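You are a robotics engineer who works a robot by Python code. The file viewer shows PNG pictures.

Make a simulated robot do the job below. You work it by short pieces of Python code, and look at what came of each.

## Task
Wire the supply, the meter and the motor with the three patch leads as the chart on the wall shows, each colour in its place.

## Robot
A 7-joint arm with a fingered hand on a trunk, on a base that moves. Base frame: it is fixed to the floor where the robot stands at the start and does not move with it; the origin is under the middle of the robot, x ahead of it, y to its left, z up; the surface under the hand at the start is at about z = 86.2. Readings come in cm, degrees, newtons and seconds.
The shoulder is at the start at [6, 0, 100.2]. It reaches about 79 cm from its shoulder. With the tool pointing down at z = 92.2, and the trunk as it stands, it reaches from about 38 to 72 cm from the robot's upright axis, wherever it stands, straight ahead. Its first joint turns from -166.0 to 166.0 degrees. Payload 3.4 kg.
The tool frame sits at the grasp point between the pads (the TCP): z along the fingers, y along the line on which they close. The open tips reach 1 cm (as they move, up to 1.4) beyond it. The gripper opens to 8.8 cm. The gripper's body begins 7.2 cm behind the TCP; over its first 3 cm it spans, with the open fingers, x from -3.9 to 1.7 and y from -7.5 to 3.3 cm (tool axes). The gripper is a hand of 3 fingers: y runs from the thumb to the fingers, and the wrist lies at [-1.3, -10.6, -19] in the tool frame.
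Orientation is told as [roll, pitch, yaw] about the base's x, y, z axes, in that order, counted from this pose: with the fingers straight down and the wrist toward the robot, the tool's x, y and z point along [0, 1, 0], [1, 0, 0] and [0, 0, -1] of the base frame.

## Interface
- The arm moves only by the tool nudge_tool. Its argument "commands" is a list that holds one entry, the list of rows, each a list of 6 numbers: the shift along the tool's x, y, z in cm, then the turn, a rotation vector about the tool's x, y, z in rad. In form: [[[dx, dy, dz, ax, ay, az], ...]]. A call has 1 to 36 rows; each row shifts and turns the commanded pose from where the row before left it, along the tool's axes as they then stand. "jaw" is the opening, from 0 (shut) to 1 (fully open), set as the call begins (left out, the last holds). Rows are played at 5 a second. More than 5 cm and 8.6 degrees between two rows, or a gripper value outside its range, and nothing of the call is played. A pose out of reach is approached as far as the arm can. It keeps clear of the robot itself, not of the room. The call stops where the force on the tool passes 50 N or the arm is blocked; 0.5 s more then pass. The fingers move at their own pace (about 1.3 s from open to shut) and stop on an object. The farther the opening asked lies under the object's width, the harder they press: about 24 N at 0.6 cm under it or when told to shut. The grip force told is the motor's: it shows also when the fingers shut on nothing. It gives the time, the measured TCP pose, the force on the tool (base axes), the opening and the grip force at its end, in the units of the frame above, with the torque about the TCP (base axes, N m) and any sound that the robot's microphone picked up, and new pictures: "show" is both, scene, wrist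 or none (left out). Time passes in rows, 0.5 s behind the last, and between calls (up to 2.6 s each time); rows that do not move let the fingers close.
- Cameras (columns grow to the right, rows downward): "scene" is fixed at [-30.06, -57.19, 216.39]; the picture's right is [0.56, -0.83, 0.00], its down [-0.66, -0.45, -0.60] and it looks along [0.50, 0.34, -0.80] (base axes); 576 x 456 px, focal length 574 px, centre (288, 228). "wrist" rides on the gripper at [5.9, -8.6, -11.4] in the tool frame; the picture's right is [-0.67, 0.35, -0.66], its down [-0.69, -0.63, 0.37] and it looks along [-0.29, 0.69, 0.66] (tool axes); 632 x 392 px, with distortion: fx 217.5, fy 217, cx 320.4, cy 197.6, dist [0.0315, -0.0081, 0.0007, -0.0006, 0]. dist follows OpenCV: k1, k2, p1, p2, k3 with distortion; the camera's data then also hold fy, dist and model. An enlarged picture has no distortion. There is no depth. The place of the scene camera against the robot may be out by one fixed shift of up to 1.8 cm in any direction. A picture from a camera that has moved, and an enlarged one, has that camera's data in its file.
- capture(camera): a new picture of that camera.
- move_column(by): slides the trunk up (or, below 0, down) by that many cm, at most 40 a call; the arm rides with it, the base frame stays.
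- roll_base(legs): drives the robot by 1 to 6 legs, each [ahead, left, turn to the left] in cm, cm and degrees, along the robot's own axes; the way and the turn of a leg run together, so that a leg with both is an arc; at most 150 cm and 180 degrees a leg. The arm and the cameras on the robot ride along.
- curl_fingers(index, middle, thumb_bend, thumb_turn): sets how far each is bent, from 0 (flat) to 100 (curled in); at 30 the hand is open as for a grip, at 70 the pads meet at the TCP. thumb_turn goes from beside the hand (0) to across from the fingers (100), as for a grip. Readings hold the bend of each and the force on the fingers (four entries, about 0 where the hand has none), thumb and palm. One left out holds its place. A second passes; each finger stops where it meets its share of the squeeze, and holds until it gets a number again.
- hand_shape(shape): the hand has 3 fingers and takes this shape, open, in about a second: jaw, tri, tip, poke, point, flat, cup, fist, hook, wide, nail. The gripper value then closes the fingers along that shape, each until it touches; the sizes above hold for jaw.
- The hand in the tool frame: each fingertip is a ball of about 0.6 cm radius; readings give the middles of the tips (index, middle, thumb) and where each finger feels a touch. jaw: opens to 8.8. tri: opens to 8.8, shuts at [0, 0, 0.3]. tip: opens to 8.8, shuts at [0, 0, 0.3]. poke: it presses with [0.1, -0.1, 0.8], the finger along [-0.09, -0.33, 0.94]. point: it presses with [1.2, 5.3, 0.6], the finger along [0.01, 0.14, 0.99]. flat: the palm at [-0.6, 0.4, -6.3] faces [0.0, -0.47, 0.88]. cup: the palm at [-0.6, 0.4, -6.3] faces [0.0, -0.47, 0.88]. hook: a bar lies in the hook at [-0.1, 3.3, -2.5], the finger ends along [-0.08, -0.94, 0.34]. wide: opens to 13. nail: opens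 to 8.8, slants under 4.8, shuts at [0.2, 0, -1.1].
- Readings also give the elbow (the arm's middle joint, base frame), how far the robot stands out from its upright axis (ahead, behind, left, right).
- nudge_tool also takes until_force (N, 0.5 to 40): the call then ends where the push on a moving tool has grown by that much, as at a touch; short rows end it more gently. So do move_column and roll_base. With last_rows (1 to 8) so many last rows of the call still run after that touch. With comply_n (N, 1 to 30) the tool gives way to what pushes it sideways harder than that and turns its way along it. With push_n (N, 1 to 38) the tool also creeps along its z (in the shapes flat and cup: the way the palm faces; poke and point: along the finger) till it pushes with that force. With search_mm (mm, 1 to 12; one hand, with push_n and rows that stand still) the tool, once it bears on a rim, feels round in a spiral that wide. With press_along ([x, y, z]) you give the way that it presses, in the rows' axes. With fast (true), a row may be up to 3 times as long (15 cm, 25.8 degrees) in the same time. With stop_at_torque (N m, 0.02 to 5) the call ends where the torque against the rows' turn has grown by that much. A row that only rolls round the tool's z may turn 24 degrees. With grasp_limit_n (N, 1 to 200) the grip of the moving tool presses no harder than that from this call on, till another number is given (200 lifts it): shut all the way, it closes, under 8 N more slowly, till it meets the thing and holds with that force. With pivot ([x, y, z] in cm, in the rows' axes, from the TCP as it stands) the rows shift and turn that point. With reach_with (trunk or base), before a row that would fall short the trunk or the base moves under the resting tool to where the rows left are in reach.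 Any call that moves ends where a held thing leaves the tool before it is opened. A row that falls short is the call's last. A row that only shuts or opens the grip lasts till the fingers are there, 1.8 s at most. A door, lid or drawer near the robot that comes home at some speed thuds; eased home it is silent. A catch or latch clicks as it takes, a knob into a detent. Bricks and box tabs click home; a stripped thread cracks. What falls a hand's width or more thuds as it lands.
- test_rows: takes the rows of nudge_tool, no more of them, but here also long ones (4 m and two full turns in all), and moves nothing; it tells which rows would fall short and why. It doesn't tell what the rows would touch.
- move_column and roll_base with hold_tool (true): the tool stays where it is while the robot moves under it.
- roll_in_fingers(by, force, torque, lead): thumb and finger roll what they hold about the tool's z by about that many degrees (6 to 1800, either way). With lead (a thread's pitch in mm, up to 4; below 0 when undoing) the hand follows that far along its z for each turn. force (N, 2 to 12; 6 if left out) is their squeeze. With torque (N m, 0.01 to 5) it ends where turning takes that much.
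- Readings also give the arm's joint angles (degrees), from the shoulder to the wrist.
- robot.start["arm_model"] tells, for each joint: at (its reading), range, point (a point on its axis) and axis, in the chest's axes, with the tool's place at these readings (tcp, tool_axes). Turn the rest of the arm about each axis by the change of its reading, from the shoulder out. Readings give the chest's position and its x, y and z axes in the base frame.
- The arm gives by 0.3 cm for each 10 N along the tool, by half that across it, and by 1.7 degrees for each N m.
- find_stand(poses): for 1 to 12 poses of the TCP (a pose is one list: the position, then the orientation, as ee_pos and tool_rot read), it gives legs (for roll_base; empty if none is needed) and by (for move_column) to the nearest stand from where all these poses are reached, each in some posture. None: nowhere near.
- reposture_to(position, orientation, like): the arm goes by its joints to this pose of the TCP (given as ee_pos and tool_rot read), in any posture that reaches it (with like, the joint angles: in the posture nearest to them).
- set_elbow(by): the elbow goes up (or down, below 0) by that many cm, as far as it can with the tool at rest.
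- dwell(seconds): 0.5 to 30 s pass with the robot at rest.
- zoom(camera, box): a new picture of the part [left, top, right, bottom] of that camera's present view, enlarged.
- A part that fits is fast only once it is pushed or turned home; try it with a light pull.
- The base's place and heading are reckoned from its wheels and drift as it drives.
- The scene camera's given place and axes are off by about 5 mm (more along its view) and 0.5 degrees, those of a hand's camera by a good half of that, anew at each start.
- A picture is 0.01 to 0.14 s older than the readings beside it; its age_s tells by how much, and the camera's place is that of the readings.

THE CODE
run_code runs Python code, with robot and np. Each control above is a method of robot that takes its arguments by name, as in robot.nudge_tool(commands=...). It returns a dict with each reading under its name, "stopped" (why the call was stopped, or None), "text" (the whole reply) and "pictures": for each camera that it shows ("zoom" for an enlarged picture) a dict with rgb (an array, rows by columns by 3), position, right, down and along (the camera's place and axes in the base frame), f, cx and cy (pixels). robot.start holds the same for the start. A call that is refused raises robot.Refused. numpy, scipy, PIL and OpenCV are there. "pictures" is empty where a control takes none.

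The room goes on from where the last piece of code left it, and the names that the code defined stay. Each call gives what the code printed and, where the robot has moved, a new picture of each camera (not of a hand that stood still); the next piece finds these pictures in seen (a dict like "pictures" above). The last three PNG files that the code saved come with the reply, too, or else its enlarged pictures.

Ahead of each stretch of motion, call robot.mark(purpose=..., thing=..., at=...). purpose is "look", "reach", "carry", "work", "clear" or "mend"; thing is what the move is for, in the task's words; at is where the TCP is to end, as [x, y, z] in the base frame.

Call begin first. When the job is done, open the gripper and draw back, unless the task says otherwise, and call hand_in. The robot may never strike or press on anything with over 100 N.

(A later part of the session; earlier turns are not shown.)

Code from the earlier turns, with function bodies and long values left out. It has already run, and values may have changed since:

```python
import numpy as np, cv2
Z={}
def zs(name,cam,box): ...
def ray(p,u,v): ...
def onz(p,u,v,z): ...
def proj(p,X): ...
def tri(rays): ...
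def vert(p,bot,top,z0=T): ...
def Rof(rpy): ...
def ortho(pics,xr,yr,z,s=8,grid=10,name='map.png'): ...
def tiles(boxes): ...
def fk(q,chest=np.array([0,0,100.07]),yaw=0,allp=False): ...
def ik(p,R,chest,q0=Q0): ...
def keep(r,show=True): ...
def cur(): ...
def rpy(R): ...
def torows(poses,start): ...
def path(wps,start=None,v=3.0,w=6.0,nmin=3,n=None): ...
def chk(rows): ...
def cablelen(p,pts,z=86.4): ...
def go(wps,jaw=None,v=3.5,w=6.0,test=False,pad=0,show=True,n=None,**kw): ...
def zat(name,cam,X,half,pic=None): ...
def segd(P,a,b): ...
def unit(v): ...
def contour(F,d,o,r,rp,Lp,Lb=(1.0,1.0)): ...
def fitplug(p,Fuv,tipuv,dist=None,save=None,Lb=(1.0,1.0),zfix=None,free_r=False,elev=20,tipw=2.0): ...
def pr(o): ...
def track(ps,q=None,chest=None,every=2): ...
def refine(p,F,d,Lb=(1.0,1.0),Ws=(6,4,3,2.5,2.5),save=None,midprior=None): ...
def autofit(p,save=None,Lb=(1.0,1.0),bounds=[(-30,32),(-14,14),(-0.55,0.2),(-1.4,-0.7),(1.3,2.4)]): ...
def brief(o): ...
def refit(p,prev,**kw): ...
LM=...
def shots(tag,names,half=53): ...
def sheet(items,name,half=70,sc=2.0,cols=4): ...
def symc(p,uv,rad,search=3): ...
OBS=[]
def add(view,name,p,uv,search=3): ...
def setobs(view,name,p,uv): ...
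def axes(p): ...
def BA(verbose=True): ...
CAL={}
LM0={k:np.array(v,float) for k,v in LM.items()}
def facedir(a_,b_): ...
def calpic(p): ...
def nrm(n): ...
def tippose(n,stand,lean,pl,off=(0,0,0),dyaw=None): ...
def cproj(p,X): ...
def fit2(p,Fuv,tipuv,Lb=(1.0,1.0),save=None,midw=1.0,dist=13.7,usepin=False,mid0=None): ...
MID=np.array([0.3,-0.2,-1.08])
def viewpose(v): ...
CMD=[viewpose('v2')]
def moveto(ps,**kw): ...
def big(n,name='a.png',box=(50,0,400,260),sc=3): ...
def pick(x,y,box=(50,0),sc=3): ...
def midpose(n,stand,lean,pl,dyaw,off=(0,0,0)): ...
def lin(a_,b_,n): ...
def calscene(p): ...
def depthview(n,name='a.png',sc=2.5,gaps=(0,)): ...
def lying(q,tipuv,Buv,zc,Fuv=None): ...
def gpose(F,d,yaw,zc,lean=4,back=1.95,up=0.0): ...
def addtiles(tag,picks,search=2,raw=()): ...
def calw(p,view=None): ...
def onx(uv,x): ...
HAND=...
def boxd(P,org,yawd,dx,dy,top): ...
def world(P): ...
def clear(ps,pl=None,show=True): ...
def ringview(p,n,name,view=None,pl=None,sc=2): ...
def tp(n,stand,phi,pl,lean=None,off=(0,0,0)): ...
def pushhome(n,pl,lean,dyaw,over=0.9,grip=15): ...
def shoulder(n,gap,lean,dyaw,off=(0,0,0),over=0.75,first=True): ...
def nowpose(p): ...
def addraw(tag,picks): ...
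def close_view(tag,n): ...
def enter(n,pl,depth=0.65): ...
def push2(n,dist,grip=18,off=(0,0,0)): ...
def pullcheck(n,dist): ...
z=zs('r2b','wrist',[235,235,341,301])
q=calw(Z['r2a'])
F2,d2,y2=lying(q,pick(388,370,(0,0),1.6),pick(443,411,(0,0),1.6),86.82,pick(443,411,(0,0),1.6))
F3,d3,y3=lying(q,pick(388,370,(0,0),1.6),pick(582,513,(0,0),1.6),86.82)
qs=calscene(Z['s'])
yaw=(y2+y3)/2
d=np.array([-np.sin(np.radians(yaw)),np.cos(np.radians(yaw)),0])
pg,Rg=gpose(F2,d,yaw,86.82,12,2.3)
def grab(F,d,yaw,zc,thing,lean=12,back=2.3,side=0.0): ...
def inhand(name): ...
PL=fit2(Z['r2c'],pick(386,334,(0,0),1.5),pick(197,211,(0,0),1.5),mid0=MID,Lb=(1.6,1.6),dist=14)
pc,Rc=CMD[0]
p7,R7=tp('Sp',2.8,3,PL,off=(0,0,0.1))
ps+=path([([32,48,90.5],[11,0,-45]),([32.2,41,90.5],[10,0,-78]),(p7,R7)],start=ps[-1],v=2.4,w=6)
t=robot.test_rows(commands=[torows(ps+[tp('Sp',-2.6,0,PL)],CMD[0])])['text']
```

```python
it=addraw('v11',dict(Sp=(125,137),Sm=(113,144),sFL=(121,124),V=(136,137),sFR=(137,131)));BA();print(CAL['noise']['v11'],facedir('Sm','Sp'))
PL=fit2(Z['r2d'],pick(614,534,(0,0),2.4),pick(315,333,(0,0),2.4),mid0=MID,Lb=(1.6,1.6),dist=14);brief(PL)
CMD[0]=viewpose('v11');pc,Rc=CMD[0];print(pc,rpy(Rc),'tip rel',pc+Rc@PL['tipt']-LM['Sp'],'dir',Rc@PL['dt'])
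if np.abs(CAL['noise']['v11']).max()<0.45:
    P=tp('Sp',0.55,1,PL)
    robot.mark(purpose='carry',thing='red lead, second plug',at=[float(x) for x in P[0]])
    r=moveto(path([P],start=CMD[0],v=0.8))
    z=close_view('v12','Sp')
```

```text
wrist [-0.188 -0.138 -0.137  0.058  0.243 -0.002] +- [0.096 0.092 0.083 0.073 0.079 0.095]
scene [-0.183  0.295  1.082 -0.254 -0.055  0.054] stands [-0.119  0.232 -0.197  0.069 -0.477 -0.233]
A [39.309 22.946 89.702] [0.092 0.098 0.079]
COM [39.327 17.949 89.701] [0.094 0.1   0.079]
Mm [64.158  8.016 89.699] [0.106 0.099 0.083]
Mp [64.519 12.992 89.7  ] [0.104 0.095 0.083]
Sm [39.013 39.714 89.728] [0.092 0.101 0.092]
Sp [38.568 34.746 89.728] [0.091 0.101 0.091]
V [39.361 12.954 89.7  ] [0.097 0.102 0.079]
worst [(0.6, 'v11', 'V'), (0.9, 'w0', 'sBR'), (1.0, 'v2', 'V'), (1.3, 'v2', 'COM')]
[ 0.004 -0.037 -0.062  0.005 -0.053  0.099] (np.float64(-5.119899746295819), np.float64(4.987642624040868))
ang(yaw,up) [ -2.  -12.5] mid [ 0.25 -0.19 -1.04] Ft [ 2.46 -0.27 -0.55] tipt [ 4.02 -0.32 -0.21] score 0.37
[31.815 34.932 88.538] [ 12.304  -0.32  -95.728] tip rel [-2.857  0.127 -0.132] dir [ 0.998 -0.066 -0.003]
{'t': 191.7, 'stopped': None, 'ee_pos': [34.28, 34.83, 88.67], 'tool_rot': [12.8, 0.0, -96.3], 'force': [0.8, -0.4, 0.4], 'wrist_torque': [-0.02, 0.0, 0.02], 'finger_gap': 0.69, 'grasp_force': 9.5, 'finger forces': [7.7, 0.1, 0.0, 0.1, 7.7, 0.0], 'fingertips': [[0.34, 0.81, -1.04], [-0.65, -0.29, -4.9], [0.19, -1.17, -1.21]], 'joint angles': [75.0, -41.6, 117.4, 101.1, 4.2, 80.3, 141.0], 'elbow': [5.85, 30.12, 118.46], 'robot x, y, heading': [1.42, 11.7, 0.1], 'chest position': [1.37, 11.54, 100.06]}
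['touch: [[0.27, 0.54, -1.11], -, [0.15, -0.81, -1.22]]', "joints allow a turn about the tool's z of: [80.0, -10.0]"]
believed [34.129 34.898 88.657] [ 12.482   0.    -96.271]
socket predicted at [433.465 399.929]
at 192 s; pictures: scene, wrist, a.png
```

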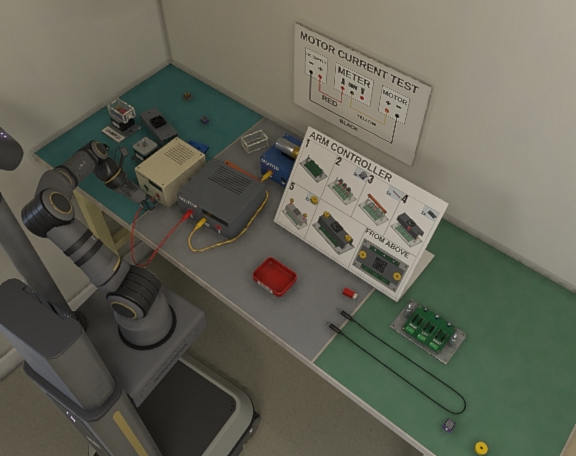

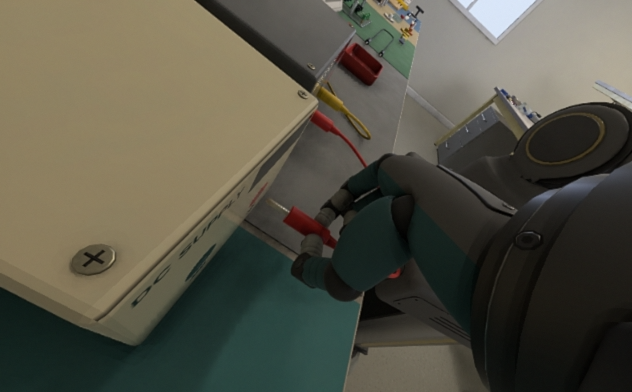

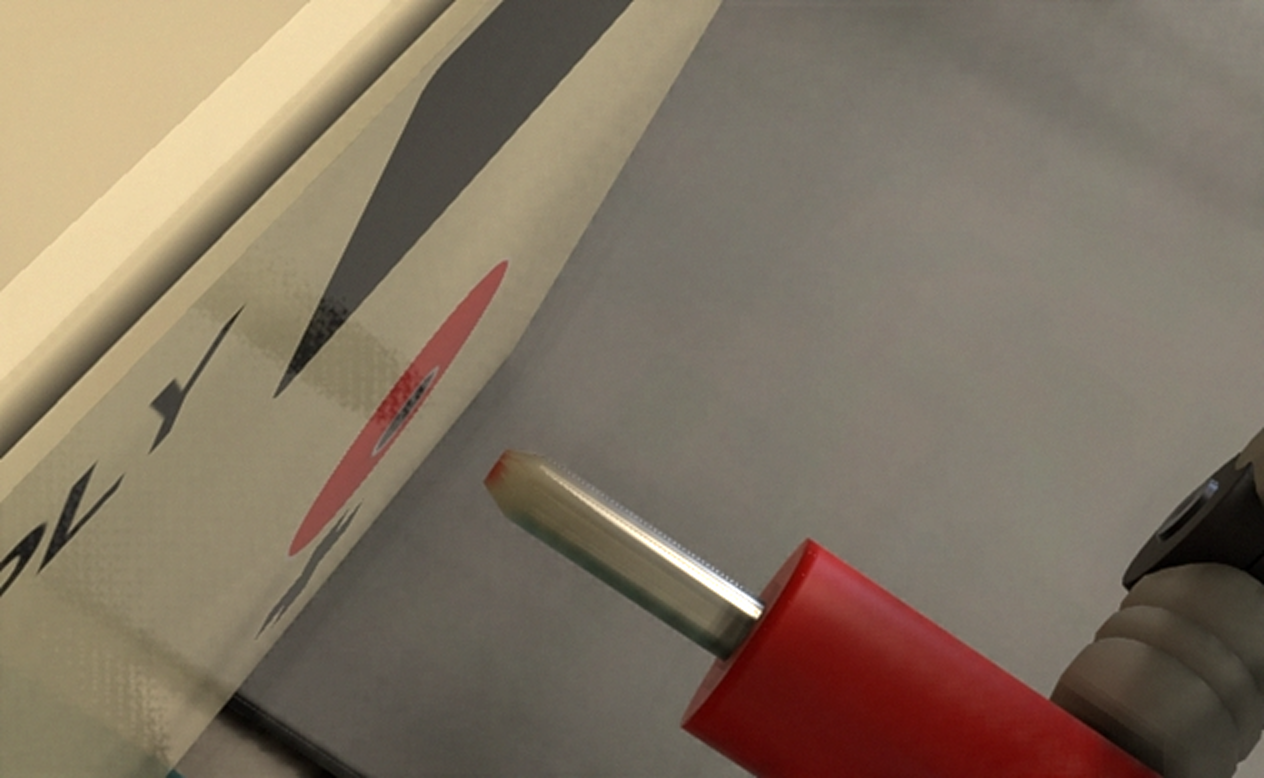

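```python
r,dep=enter('Sp',PL)
z=close_view('v13','Sp')
if dep>0.42 and abs(r['force'][0])<4.5:
    r=push2('Sp',1.9)
    depthview('Sp','b.png')
```

```text
{'t': 193.8, 'stopped': "stopped in row 8: the force on the tool changed by as much as was asked; the commanded pose now lies on the row's line, as far along as the tool got", 'ee_pos': [34.78, 34.8, 88.65], 'tool_rot': [12.8, 0.0, -96.3], 'force': [-1.2, -0.6, -0.3], 'wrist_torque': [-0.02, -0.02, -0.01], 'finger_gap': 0.72, 'grasp_force': 9.2, 'finger forces': [8.0, 0.1, 0.1, 0.0, 7.9, 0.0], 'fingertips': [[0.29, 0.83, -1.02], [-0.65, -0.29, -4.9], [0.19, -1.17, -1.21]], 'joint angles': [76.1, -42.3, 117.4, 100.4, 4.4, 80.1, 140.1], 'elbow': [6.03, 30.31, 118.06], 'robot x, y, heading': [1.42, 11.7, 0.1], 'chest position': [1.34, 11.54, 100.06]}
['touch: [[0.3, 0.41, -1.1], -, [0.19, -0.81, -1.24]]', "joints allow a turn about the tool's z of: [80.0, -10.0]", "stopped in row 8: the force on the tool changed by as much as was asked; the commanded pose now lies on the row's line, as far along as the tool got"]
believed [34.78 34.8  88.65] [ 12.8   0.  -96.3]
tip rel socket [ 0.097 -0.049  0.015]
socket predicted at [519.36  456.555]
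at 194 s; pictures: scene, wrist, a.png
```

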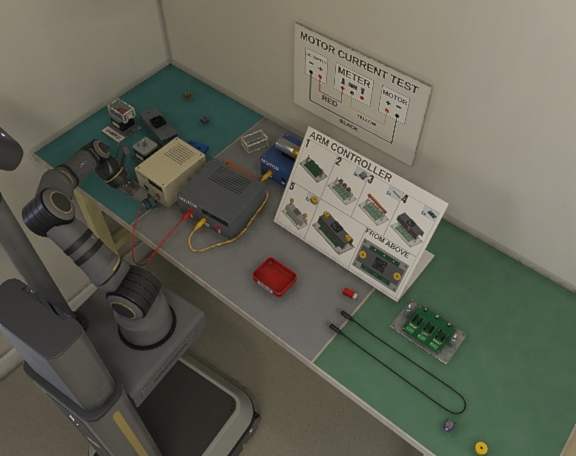

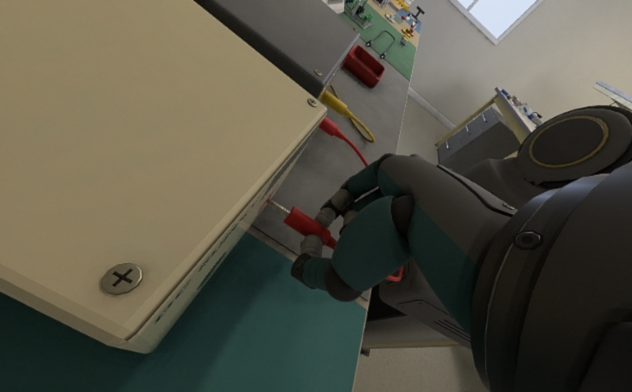

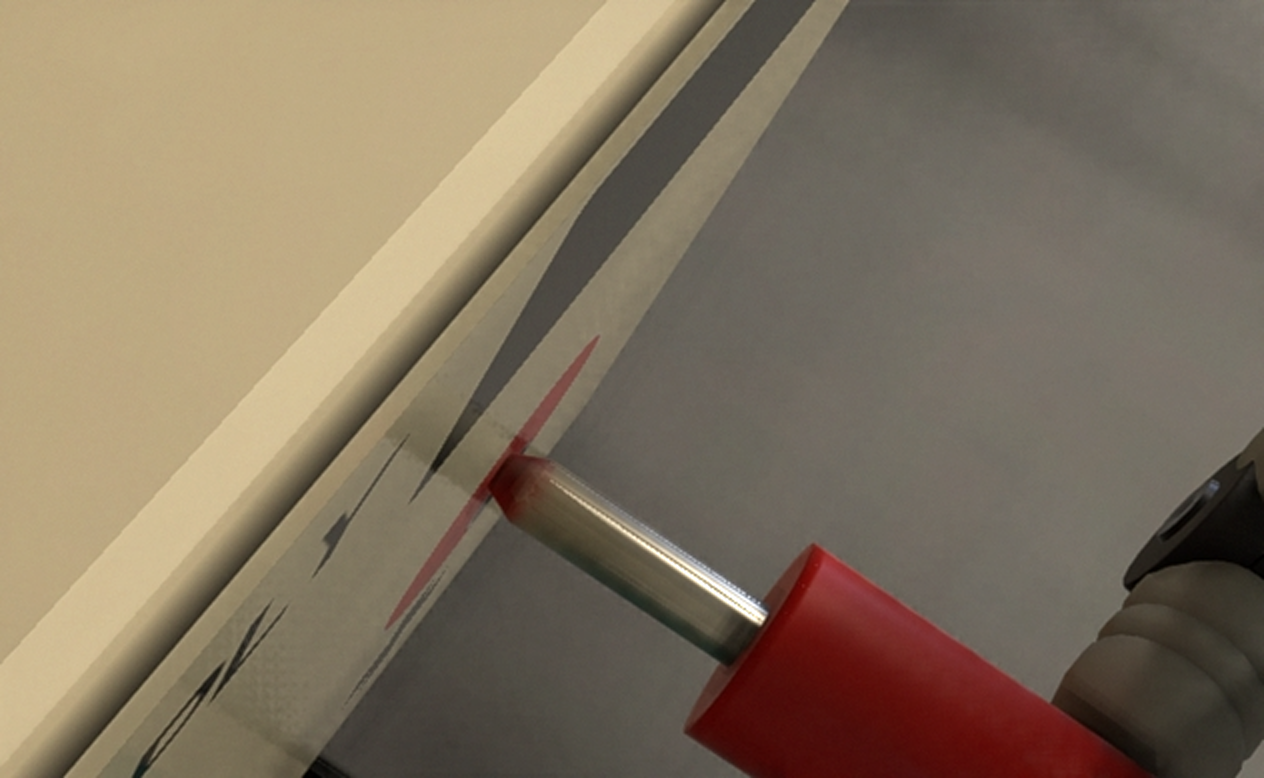

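```python
pc,Rc=cur()
PL2=fit2(Z['v13'],pick(750,637,(0,0),2),pick(501,470.5,(0,0),2),mid0=MID,Lb=(1.6,1.6),dist=14);brief(PL2)
PL1=fit2(Z['v12'],pick(746,632,(0,0),2),pick(496,467,(0,0),2),mid0=MID,Lb=(1.6,1.6),dist=14);brief(PL1)
print(pc+Rc@PL2['tipt']-LM['Sp'])
depthview('Sp','a.png',gaps=(1.6,))
```

```text
ang(yaw,up) [ -2.1 -12. ] mid [ 0.25 -0.22 -1.04] Ft [ 2.43 -0.3  -0.58] tipt [ 3.99 -0.35 -0.24] score 0.35
ang(yaw,up) [ -2.1 -12.5] mid [ 0.25 -0.2  -1.05] Ft [ 2.46 -0.28 -0.56] tipt [ 4.02 -0.33 -0.21] score 0.44
[ 0.068 -0.015  0.046]
px per cm along the axis [-76.539  60.828]
at 194 s; pictures: a.png
```

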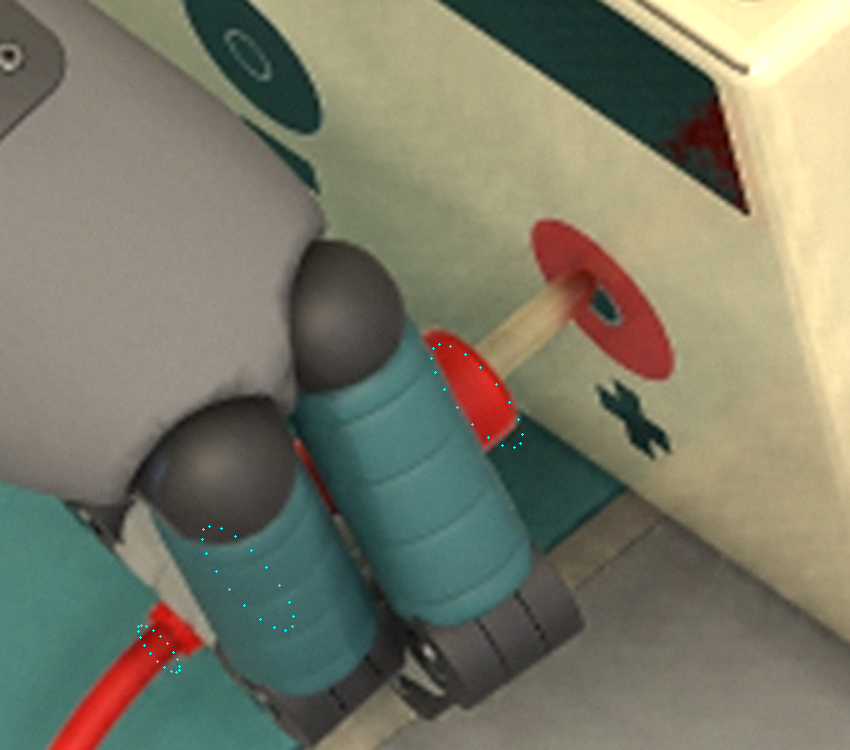

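```python
def faceoff(n,dpx,sc=2.5):
    q=calscene(Z['dv']);e2=np.cross([0,0,1.],nrm(n));a_=proj(q,np.array([LM[n],LM[n]+e2,LM[n]+[0,0,1]]))
    J=(a_[1:]-a_[0]).T*sc;s=np.linalg.solve(J,dpx);print('J',J.ravel(),'left,up',s);return s,e2,J
s,e2,J=faceoff('Sp',[-14,-19])
# wrist: offset along the ring's long axis
qw=calw(Z['v13']);a_=proj(qw,np.array([LM['Sp'],LM['Sp']+0.1*e2,LM['Sp']+[0,0,0.1]]));Jw=(a_[1:]-a_[0]).T*20;ax=np.array([-0.583,0.812]);print('wrist row',ax@Jw)
lax=unit([0.63,0.78])
sol=np.linalg.solve(np.array([lax@J,ax@Jw]),[lax@[-14,-19],-14]);print('joint left,up',sol)
corr=-(sol[0]*e2+np.array([0,0,sol[1]]));print(corr)
```

```text
J [-70.637 -18.302 -50.021 -67.142] left,up [0.155 0.168]
wrist row [ 152.509 -110.9  ]
joint left,up [0.091 0.251]
[-0.008 -0.09  -0.251]
at 194 s; pictures: none, as the robot has not moved
```

```python
corr=-(0.11*e2+np.array([0,0,0.22]));n_=nrm('Sp');p0,R_=CMD[0]
ps=[(p0-0.12*n_+0.4*corr,R_),(p0-0.12*n_+corr,R_)]+[(p0+corr+s*n_,R_) for s in np.arange(0.0,0.75,0.14)]
robot.mark(purpose='work',thing='red plug into supply +',at=[float(x) for x in p0+corr+1.6*n_])
r=moveto(ps,until_force=4.0)
pc,Rc=cur();dep=(pc-p0)@n_;print('went in',dep)
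depthview('Sp','a.png',gaps=(1.0,))
if dep>0.4:
    r=push2('Sp',1.9)
    depthview('Sp','b.png')
```

```text
{'t': 195.8, 'stopped': None, 'ee_pos': [35.42, 34.59, 88.5], 'tool_rot': [12.8, 0.0, -96.3], 'force': [-2.4, 0.2, -0.4], 'wrist_torque': [0.03, -0.04, -0.01], 'finger_gap': 0.72, 'grasp_force': 9.2, 'finger forces': [7.8, 0.0, 0.0, 0.1, 8.0, 0.0], 'fingertips': [[0.29, 0.83, -1.02], [-0.65, -0.29, -4.9], [0.19, -1.17, -1.21]], 'joint angles': [77.5, -43.1, 117.5, 99.8, 4.7, 79.7, 139.1], 'elbow': [6.34, 30.84, 117.93], 'robot x, y, heading': [1.41, 11.7, 0.1], 'chest position': [1.33, 11.54, 100.06]}
['touch: [[0.33, 0.46, -1.13], -, [0.3, -0.81, -1.16]]', "joints allow a turn about the tool's z of: [80.0, -20.0]"]
believed [35.467 34.626 88.43 ] [ 12.8   0.  -96.3]
went in 0.6566616302019105
px per cm along the axis [-76.539  60.828]
{'t': 198.3, 'stopped': None, 'ee_pos': [37.0, 34.59, 88.31], 'tool_rot': [12.5, 0.2, -96.2], 'force': [-16.0, 4.2, 0.0], 'wrist_torque': [-0.04, -0.2, -0.02], 'finger_gap': 0.72, 'grasp_force': 18.1, 'finger forces': [14.9, 0.0, 0.1, 0.1, 17.6, 0.0], 'fingertips': [[0.29, 0.83, -1.02], [-0.65, -0.29, -4.9], [-0.02, -1.06, -1.26]], 'joint angles': [80.8, -44.6, 117.9, 97.3, 5.4, 79.5, 136.8], 'elbow': [7.5, 31.47, 117.31], 'robot x, y, heading': [1.41, 11.71, 0.1], 'chest position': [1.21, 11.57, 100.04]}
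['touch: [[0.31, 0.46, -1.12], -, [0.06, -0.81, -1.21]]', "joints allow a turn about the tool's z of: [80.0, -30.0]", 'heard: snap']
believed [37.359 34.45  88.43 ] [ 12.8   0.  -96.3]
px per cm along the axis [-76.539  60.828]
at 198 s; pictures: scene, wrist, a.png, b.png
```

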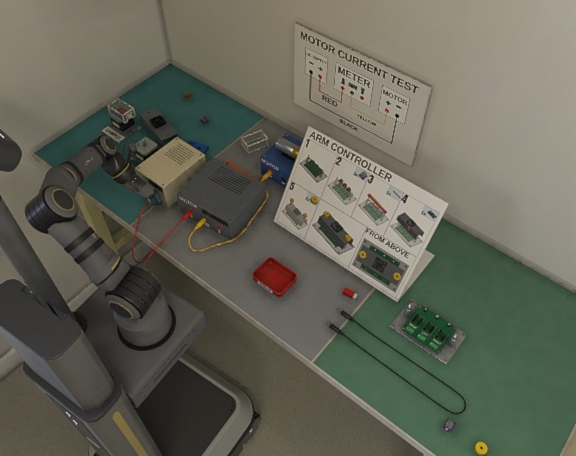

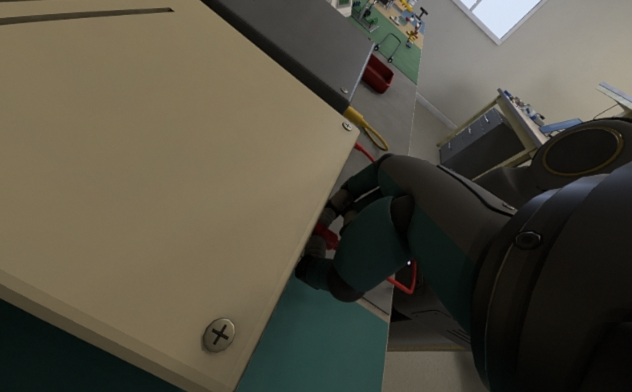

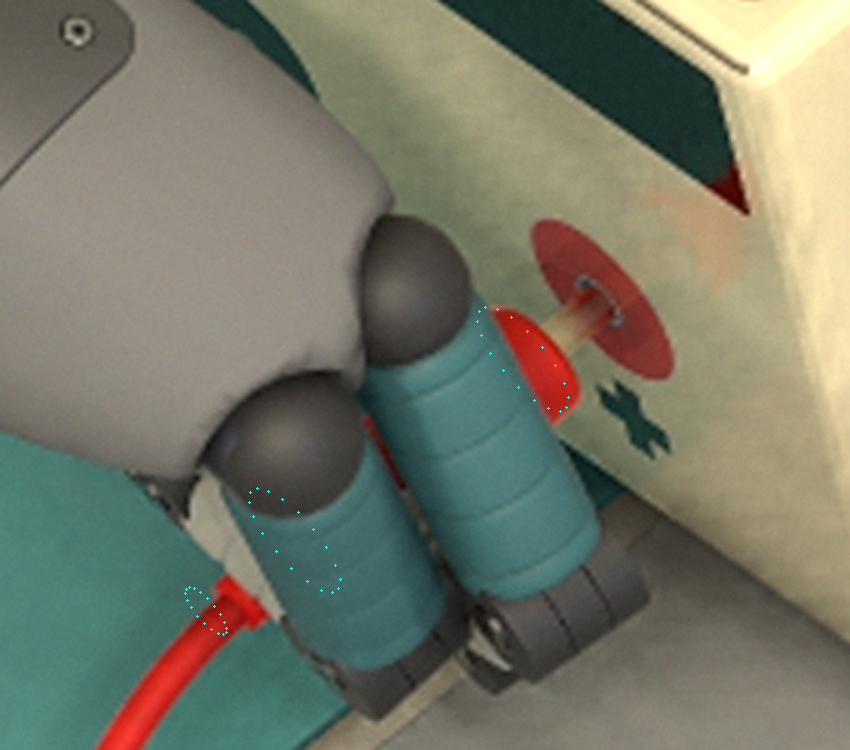

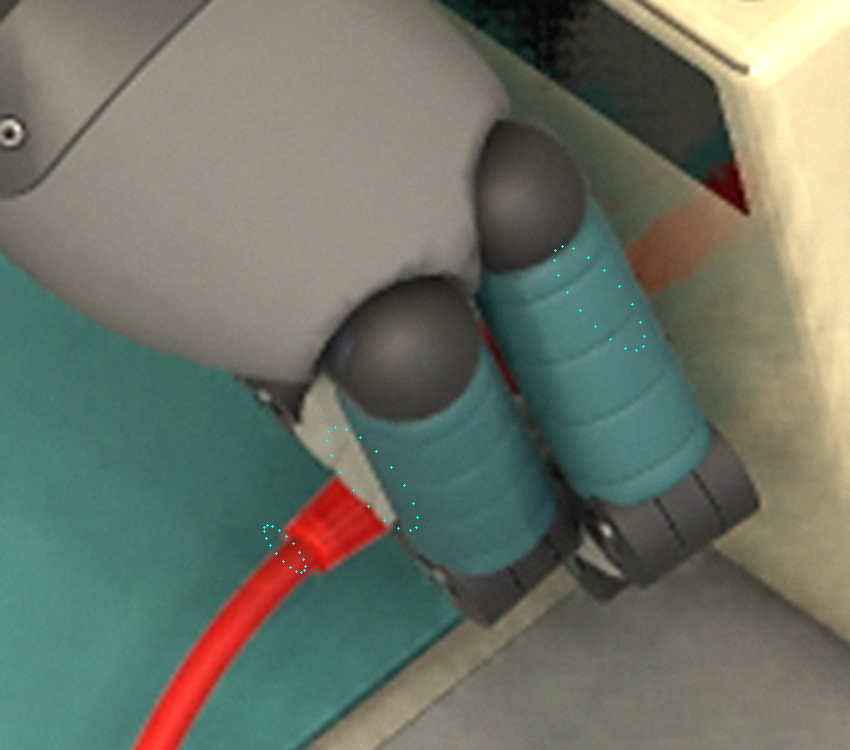

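```python
p0,R_=CMD[0];P=(p0-1.05*nrm('Sp')+[0,0.12,0],R_)
robot.mark(purpose='work',thing='light pull on the red plug in supply +',at=[float(x) for x in P[0]])
r=moveto(lin(CMD[0],P,4),pad=2)
robot.mark(purpose='clear',thing='red plug in supply +',at=[float(x) for x in P[0]])
r=keep(robot.nudge_tool(commands=[[[0]*6]],jaw=0.25),False);print(r['finger_gap'],r['force'])
qb=calscene(Z['s3b']) if 's3b' in Z else calscene(zs('s3b','scene',[315,275,385,340]))
FB,dB,yB=lying(qb,(195,238),(319,321),86.82,(230,261));FB2,dB2,yB2=lying(qb,(115,329),(240,415),86.82,(150,353))
pg,Rg=gpose(FB,dB,yB,86.82,lean=8,back=2.3,up=3.5);pg=pg+0.2*np.array([dB[1],-dB[0],0]);print(pg)
pc,Rc=CMD[0]
for mid_ in ([([34,26,99],[10,0,-75]),([35,5,101],[8,0,-40]),([36.5,-22,97],[8,0,-10])],[([33,26,101],[10,0,-70]),([31,10,104],[8,0,-35]),([34,-15,101],[8,0,-10])],[([36,26,99],[10,0,-60]),([39,5,101],[8,0,-20]),([38,-22,97],[8,0,-5])]):
    wps=[(pc+[-0.5,0,4],Rc)]+mid_+[(pg,Rg)]
    ps=path(wps,start=CMD[0],v=3.2)
    print(len(ps),robot.test_rows(commands=[torows(ps,CMD[0])])['text'].split('\n')[0])
big('s3b',box=(0,0,576,456),sc=1.3)
```

```text
{'t': 199.6, 'stopped': None, 'ee_pos': [36.52, 34.59, 88.64], 'tool_rot': [12.5, 0.2, -96.2], 'force': [3.9, 0.7, -1.8], 'wrist_torque': [0.01, 0.05, 0.06], 'finger_gap': 0.65, 'grasp_force': 17.9, 'finger forces': [15.5, 0.0, 0.1, 0.0, 16.5, 0.0], 'fingertips': [[0.26, 0.7, -1.13], [-0.65, -0.29, -4.9], [0.28, -1.05, -1.18]], 'joint angles': [79.5, -44.3, 117.4, 98.0, 5.4, 79.7, 137.3], 'elbow': [6.76, 31.02, 117.46], 'robot x, y, heading': [1.44, 11.7, 0.1], 'chest position': [1.65, 11.49, 99.98]}
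['mean force: [2.42, 0.56, -0.43]', 'touch: [[0.32, 0.52, -1.16], -, [0.3, -0.73, -1.23]]', "joints allow a turn about the tool's z of: [80.0, -20.0]"]
believed [36.313 34.667 88.43 ] [ 12.8   0.  -96.3]
['mean force: [1.33, -0.23, 0.0]', "joints allow a turn about the tool's z of: [80.0, -20.0]"]
2.26 [0.9, -0.1, 0.2]
F [ 37.182 -28.647  86.82 ] yaw -4.1 len 5.5
F [ 32.345 -28.183  86.82 ] yaw -4.2 len 5.51
[ 37.312 -31.023  89.17 ]
26 every row is in reach
28 would fall short: row 12, 13, 14, 15, 16, 17, 18, 19, 20, 21, 23, 24, 25, 26, 27, 28 (row 12: joint 3, 6 at its end (1 is at the shoulder); short by 1.6 cm and 3.0 degrees; another posture of the arm reaches the last pose; with reach_with the robot looks for a place from which the rows are in reach)
29 every row is in reach
at 201 s; pictures: scene, wrist, a.png
```

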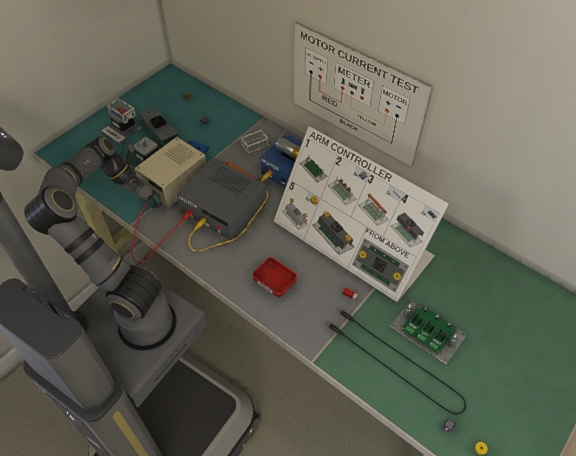

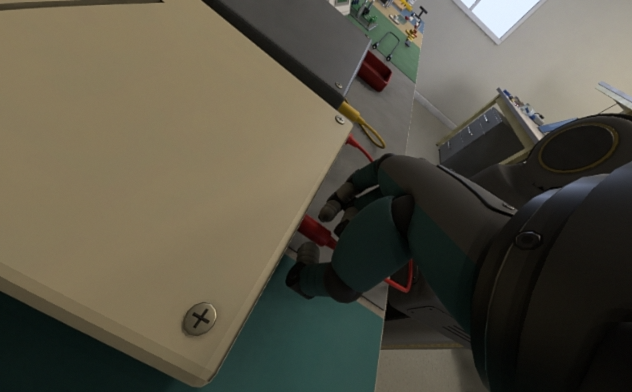

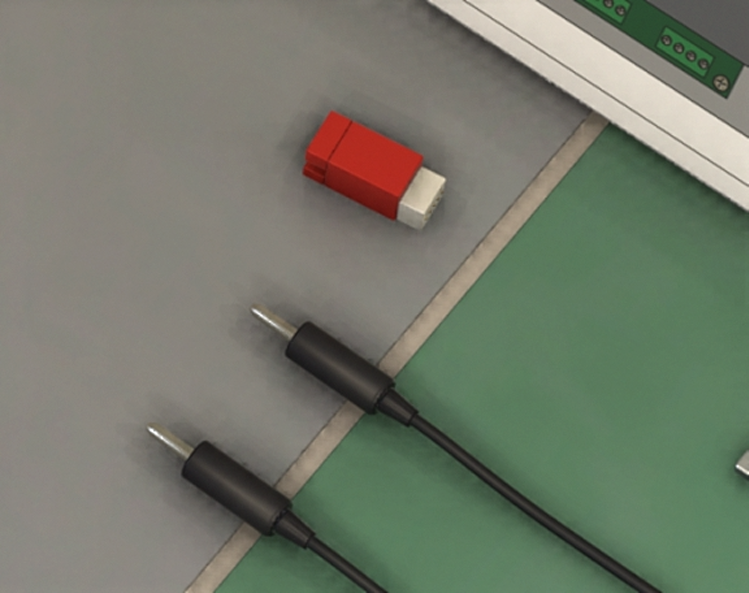

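```python
pl1=dict(Ft=np.array([2.5,-0.2,-0.72]),dt=unit([1,0,0.14]),mid=np.array([0.25,-0.2,-1.05]),ang=np.array([0,-8.]));pl1['tipt']=pl1['Ft']+1.6*pl1['dt']
for ph in (0,10,16): clear([tp('Mm',0.6,ph,pl1)],pl1)
wps=[(pc+[-0.5,0,4],Rc),([34,26,99],[10,0,-75]),([35,5,101],[8,0,-40]),([36.5,-22,97],[8,0,-10]),(pg,Rg)]
ps=path(wps,start=CMD[0],v=3.2);clear(ps)
robot.mark(purpose='reach',thing='black lead, first plug',at=[float(x) for x in pg])
r=moveto(ps)
zat('b1a','wrist',FB-0.5*dB-[1.5,0,0],90);big('b1a','a.png',box=(0,0,632,389),sc=1.6)
zs('s','scene',[120,170,250,280]);big('s','b.png',box=(0,0,576,456),sc=1.5)
```

```text
[((-0.15, 'meter', 0), 'stub'), ((0.49, 'meter', 0), 'palm1'), ((0.56, 'motor', 0), 'tip'), ((0.85, 'meter', 0), 'palm2'), ((1.09, 'meter', 0), 'relief'), ((1.15, 'meter', 0), 'mDIP'), ((1.18, 'meter', 0), 'tmid')]
[((0.56, 'motor', 0), 'tip'), ((0.75, 'meter', 0), 'tmid'), ((0.82, 'meter', 0), 'palm2'), ((0.96, 'meter', 0), 'palm1'), ((1.1, 'meter', 0), 'stub'), ((1.33, 'meter', 0), 'tMCP'), ((1.37, 'poster', 0), 'mMCP')]
[((0.56, 'motor', 0), 'tip'), ((0.57, 'meter', 0), 'tmid'), ((0.82, 'meter', 0), 'palm2'), ((1.02, 'meter', 0), 'tMCP'), ((1.17, 'poster', 0), 'mMCP'), ((1.45, 'meter', 0), 'palm1'), ((1.73, 'meter', 0), 'tIP')]
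[((1.31, 'supply', 0), 'iDIP'), ((1.48, 'supply', 0), 'iPIP'), ((1.52, 'supply', 0), 'tIP'), ((1.76, 'supply', 0), 'iprox'), ((2.03, 'supply', 0), 'iMCP'), ((2.05, 'supply', 0), 'tmid'), ((2.07, 'supply', 0), 'tMCP')]
{'t': 208.1, 'stopped': None, 'ee_pos': [37.54, -31.01, 89.08], 'tool_rot': [8.4, 0.4, -3.9], 'force': [0.6, 0.4, -0.5], 'wrist_torque': [-0.02, -0.01, 0.01], 'finger_gap': 2.16, 'grasp_force': 0.1, 'finger forces': [0.1, 0.1, 0.1, 0.0, 0.1, 0.1], 'fingertips': [[0.24, 1.71, -0.94], [-0.71, -0.28, -3.99], [0.17, -1.67, -1.29]], 'joint angles': [102.4, 99.6, 116.2, 72.5, -83.6, 82.8, -25.8], 'elbow': [4.92, -14.6, 97.5], 'robot x, y, heading': [1.42, 11.7, 0.1], 'chest position': [1.46, 11.37, 100.21]}
["joints allow a turn about the tool's z of: [150.0, -40.0]"]
believed [ 37.312 -31.023  89.17 ] [ 8.     0.    -4.109]
at 208 s; pictures: scene, wrist, a.png, b.png
```

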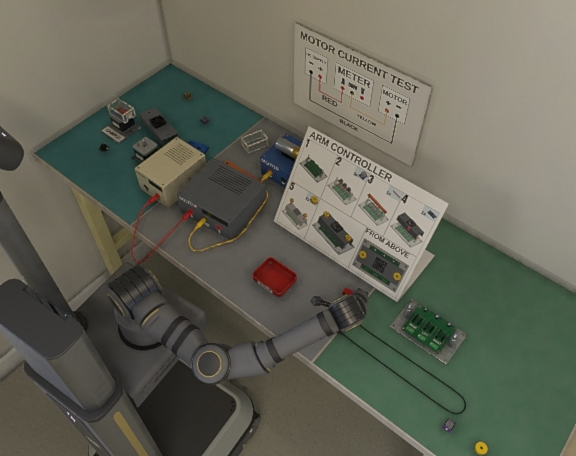

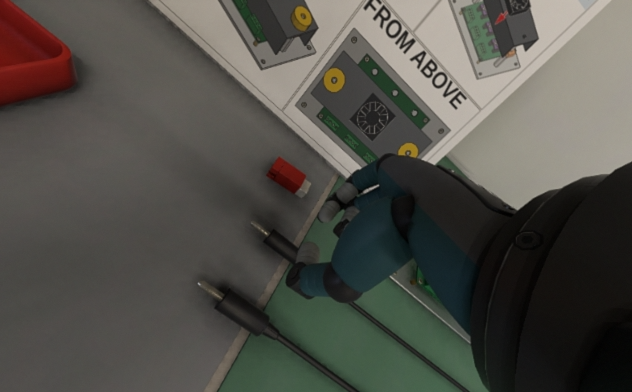

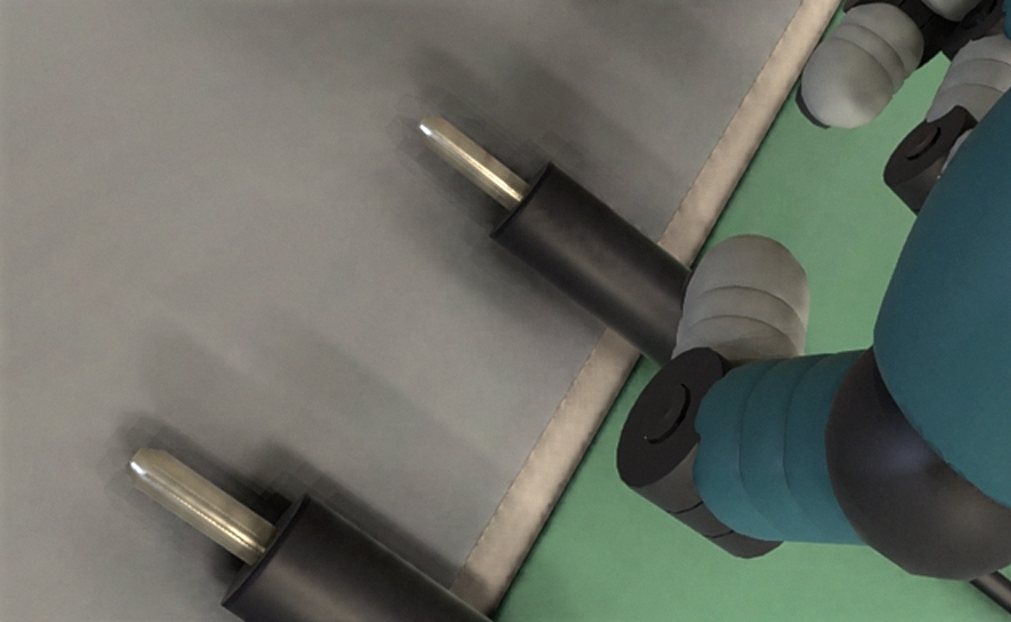

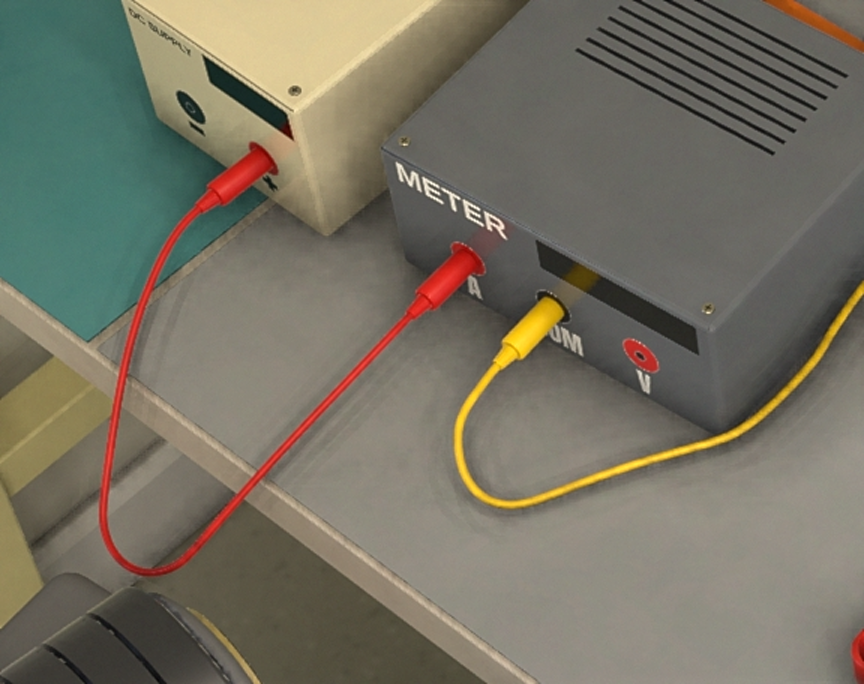

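```python
robot.mark(purpose='reach',thing='black lead, first plug',at=[float(x) for x in cur()[0]])
r=keep(robot.set_elbow(by=20))
print(r['text'].split('\n')[-3:])
zat('b1a','wrist',FB-0.5*dB-[1.5,0,0],90);big('b1a','a.png',box=(0,0,632,389),sc=1.6)
```

```text
{'t': 210.3, 'stopped': None, 'ee_pos': [37.59, -30.99, 89.09], 'tool_rot': [8.4, 0.3, -3.8], 'force': [-0.1, 0.9, -0.3], 'wrist_torque': [-0.01, 0.01, 0.02], 'finger_gap': 2.16, 'grasp_force': 0.1, 'finger forces': [0.0, 0.1, 0.0, 0.0, 0.1, 0.1], 'fingertips': [[0.24, 1.71, -0.94], [-0.71, -0.28, -3.99], [0.17, -1.67, -1.29]], 'joint angles': [82.6, 44.0, 24.7, 72.5, 22.7, 56.6, -70.5], 'elbow': [11.46, -8.57, 116.86], 'robot x, y, heading': [1.41, 11.7, 0.1], 'chest position': [1.38, 11.27, 100.17]}
['stands out: [41.3, 24.5, 25.6, 50.3]', 'chest position: [1.38, 11.27, 100.17]', 'chest axes: [[1.0, -0.0003, 0.0006], [0.0003, 1.0, 0.0004], [-0.0006, -0.0004, 1.0]]']
at 210 s; pictures: scene, wrist, a.png
```

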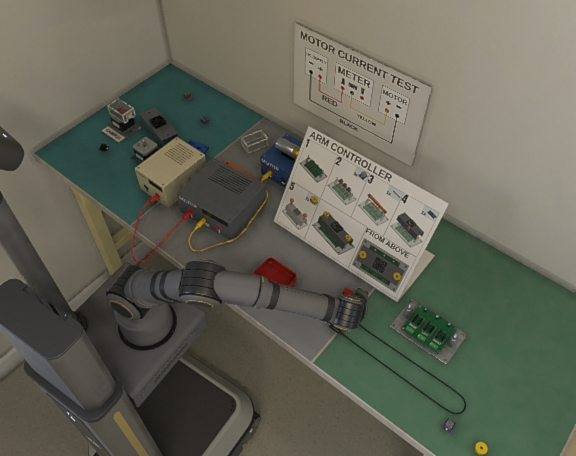

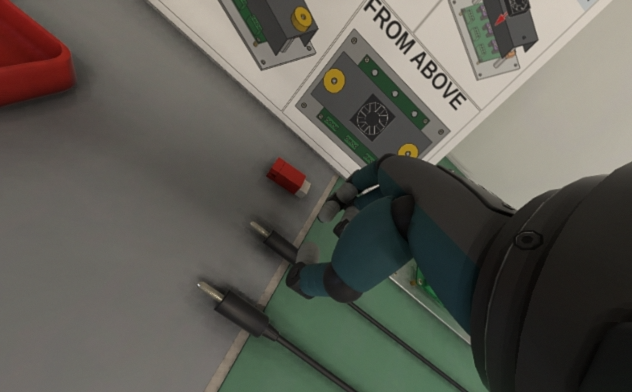

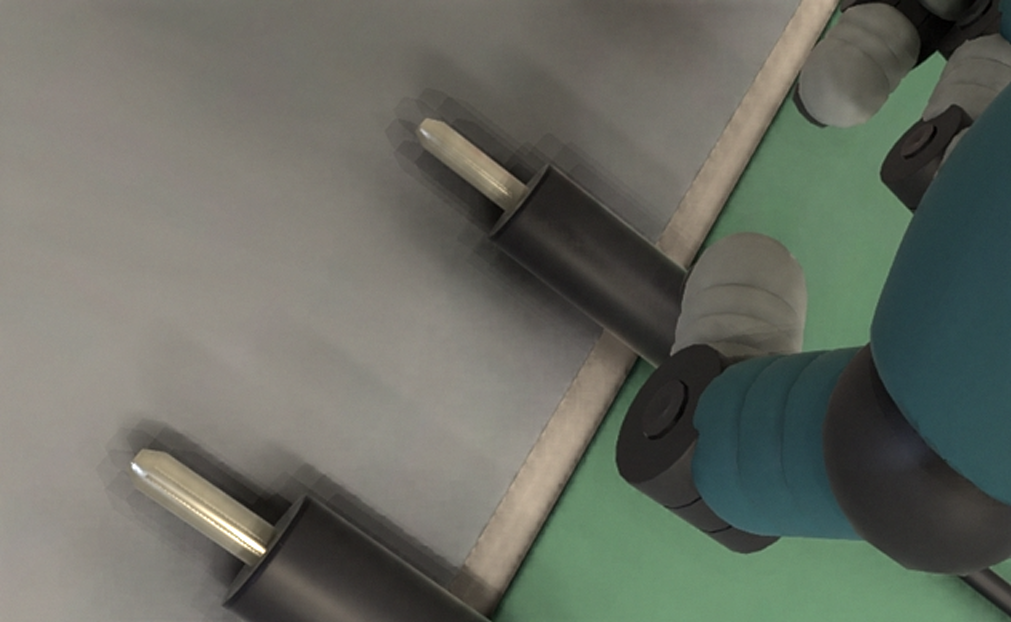

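```python
q=calw(Z['b1a']);CMD[0]=nowpose(Z['b1a']);print(CMD[0][0])
F2,d2,y2=lying(q,pick(423,127,(0,0),1.6),pick(519,202,(0,0),1.6),86.82,pick(519,202,(0,0),1.6))
lying(q,pick(136,461,(0,0),1.6),pick(265,551,(0,0),1.6),86.82)
print(tri([ray(q,*pick(423,127,(0,0),1.6)),ray(qb,195,238)]))
r=grab(F2,dB,yB,86.82,'black lead, first plug',lean=6,back=2.25,side=0.15)
inhand('b1b');big('b1b',box=(0,0,632,389),sc=1.5)
```

```text
[ 37.527 -30.988  89.042]
F [ 37.004 -28.772  86.82 ] yaw -5.6 len 1.58
F [ 32.131 -28.315  86.82 ] yaw -5.8 len 1.6
(array([ 37.029, -27.167,  87.186]), [0.06, 0.06])
{'t': 213.2, 'stopped': "stopped in row 10: the force on the tool changed by as much as was asked; the commanded pose now lies on the row's line, as far along as the tool got", 'ee_pos': [36.92, -31.21, 85.8], 'tool_rot': [6.1, 0.2, -4.3], 'force': [-0.1, 0.8, 1.5], 'wrist_torque': [0.03, -0.02, -0.03], 'finger_gap': 2.16, 'grasp_force': 0.0, 'finger forces': [0.5, 0.1, 0.1, 0.0, 0.1, 0.0], 'fingertips': [[0.24, 1.71, -0.94], [-0.71, -0.28, -3.99], [0.17, -1.67, -1.29]], 'joint angles': [83.9, 45.1, 25.1, 77.1, 23.1, 50.0, -74.6], 'elbow': [10.93, -9.33, 116.21], 'robot x, y, heading': [1.42, 11.7, 0.1], 'chest position': [1.39, 11.27, 100.16]}
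['touch: [[0.42, 1.37, -0.42], -, -]', "joints allow a turn about the tool's z of: [160.0, -40.0]", "stopped in row 10: the force on the tool changed by as much as was asked; the commanded pose now lies on the row's line, as far along as the tool got"]
believed [ 36.92 -31.21  85.8 ] [ 6.1  0.2 -4.3]
target z 85.67319399631496
{'t': 215.8, 'stopped': None, 'ee_pos': [36.96, -31.24, 85.74], 'tool_rot': [6.1, 0.1, -4.3], 'force': [1.1, 0.9, 3.9], 'wrist_torque': [-0.01, -0.05, 0.01], 'finger_gap': 0.76, 'grasp_force': 5.0, 'finger forces': [7.0, 0.0, 0.1, 0.1, 4.3, 0.0], 'fingertips': [[0.34, 0.84, -1.07], [-0.68, -0.33, -4.69], [0.27, -1.23, -1.2]], 'joint angles': [83.9, 45.1, 25.1, 77.3, 23.2, 49.8, -74.7], 'elbow': [10.93, -9.33, 116.21], 'robot x, y, heading': [1.42, 11.7, 0.1], 'chest position': [1.39, 11.29, 100.17]}
['mean force: [0.83, 0.34, 3.05]', 'touch: [[0.28, 0.61, -0.76], -, [0.18, -0.8, -1.13]]', "joints allow a turn about the tool's z of: [160.0, -40.0]"]
at 216 s; pictures: scene, wrist, a.png
```

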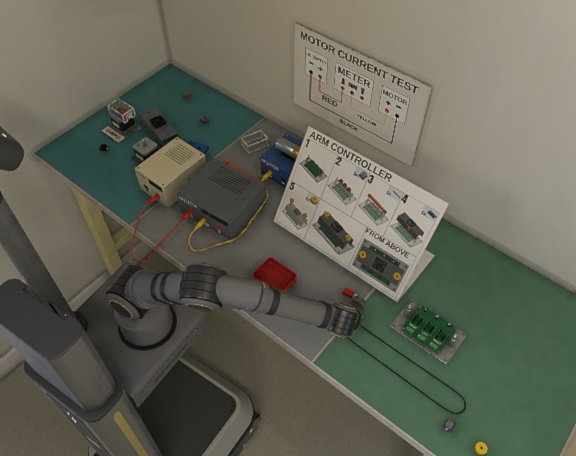

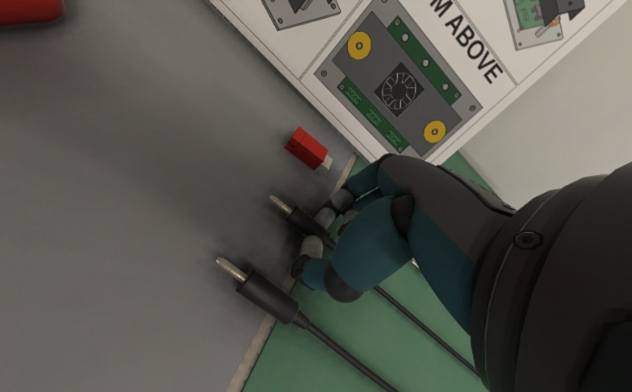

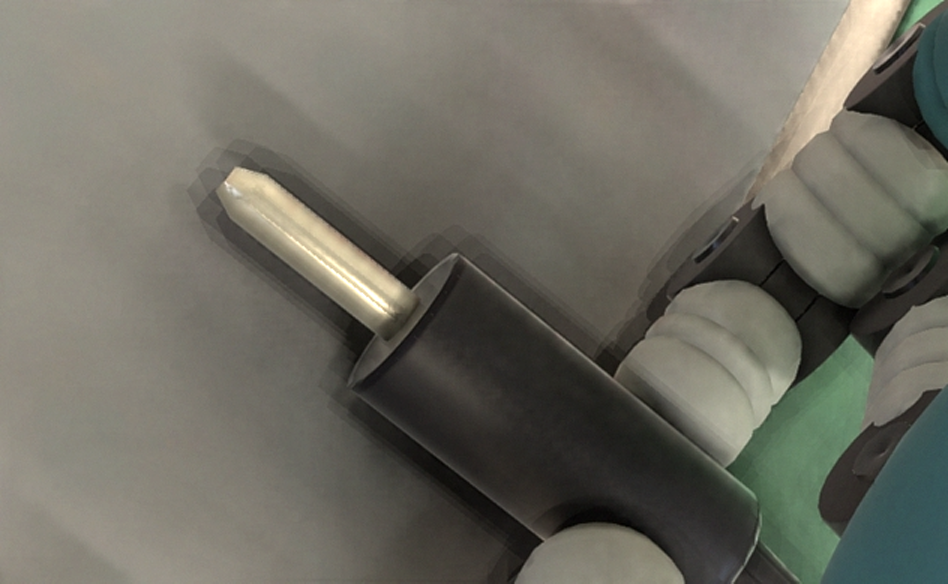

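```python
PL=fit2(Z['b1b'],pick(402,321,(0,0),1.5),pick(228,179,(0,0),1.5),mid0=MID,Lb=(1.6,1.6),dist=14);brief(PL)
def panel(ps):
    a_=np.array([52,3.1,86.2]);u=unit(np.array([48.2,-38.5,86.2])-a_);v=unit(np.array([66,1.3,113.3])-a_);n_=unit(np.cross(v,u));n_*=-np.sign(n_[0]);w=99
    for p_,R_ in ps:
        for k,(c,r_) in HAND.items():
            P=p_+R_@np.array(c)-a_
            if P@u>0 and P@v<31 and P@n_>-2: w=min(w,P@n_-r_)
    print('panel clearance',round(w,1))
pc,Rc=CMD[0]
ps=[(pc+[0,0,z],Rc) for z in (0.5,1.3,2.1)]
ps+=path([([37,-28,93],[6,0,-5]),([38,-18,98],[6,0,-12]),([43.5,-5,99],[6,0,-35]),([50,6,99],[6,0,-65]),([56.5,7.6,96.5],[6,0,-80])],start=ps[-1],v=2.6,w=6)
clear(ps[3:],PL);panel(ps)
nxt=path([([59,7.3,93],[6,0,-82]),tp('Mm',0.8,10,PL),tp('Mm',-2.6,0,PL)],start=ps[-1],v=1.5);clear(nxt[:-4],PL)
t=robot.test_rows(commands=[torows(ps+nxt[3::4],CMD[0])])['text'];print(len(ps),t)
q_=track(ps+nxt,every=5)
```

```text
ang(yaw,up) [-0.5 -6.4] mid [ 0.25 -0.27 -1.1 ] Ft [ 2.48 -0.29 -0.85] tipt [ 4.07 -0.3  -0.67] score 0.52
[((0.74, 'poster', 21), 'iPIP'), ((1.75, 'poster', 21), 'iDIP'), ((1.91, 'poster', 21), 'iprox'), ((2.03, 'poster', 21), 'mPIP'), ((2.31, 'meter', 21), 'tIP'), ((2.8, 'meter', 21), 'relief'), ((2.97, 'poster', 21), 'iMCP')]
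panel clearance 6.6
[((0.33, 'poster', 1), 'iPIP'), ((0.62, 'meter', 6), 'tmid'), ((0.88, 'motor', 6), 'tip'), ((0.95, 'meter', 5), 'tMCP'), ((0.96, 'poster', 4), 'mMCP'), ((0.98, 'poster', 2), 'iprox'), ((1.0, 'poster', 2), 'mPIP')]
25 every row is in reach
fingertips at the last pose, as now bent (base frame): [[60.0, 6.7, 89.3], [58.6, 7.7, 92.9], [59.8, 8.8, 89.5]]
0 [ 37. -31.  86.] [ 84.  45.  25.  77.  23.  50. -75.] 0.0 elbow [ 11.  -9. 117.]
5 [ 37. -29.  92.] [ 85.  34.  27.  83.  25.  54. -70.] 0.0 elbow [ 10.  -6. 120.]
10 [ 38. -17.  98.] [ 86.   5.  31. 109.  36.  47. -61.] 0.0 elbow [ 10.   6. 126.]
15 [43. -5. 99.] [ 86. -18.  50. 123.  32.  34. -18.] 0.01 elbow [ 10.  17. 126.]
20 [50.  6. 99.] [103. -51.  78. 109.  34.  52.  36.] 0.01 elbow [ 15.  30. 117.]
25 [57.  8. 96.] [123. -64.  89.  84.  37.  67.  59.] 0.0 elbow [ 23.  29. 112.]
30 [59.  7. 90.] [128. -71.  95.  80.  41.  64.  65.] 0.0 elbow [ 25.  29. 108.]
35 [63.  8. 89.] [142. -78.  96.  56.  41.  79.  83.] 0.01 elbow [ 30.  24. 105.]
at 216 s; pictures: scene, wrist
```

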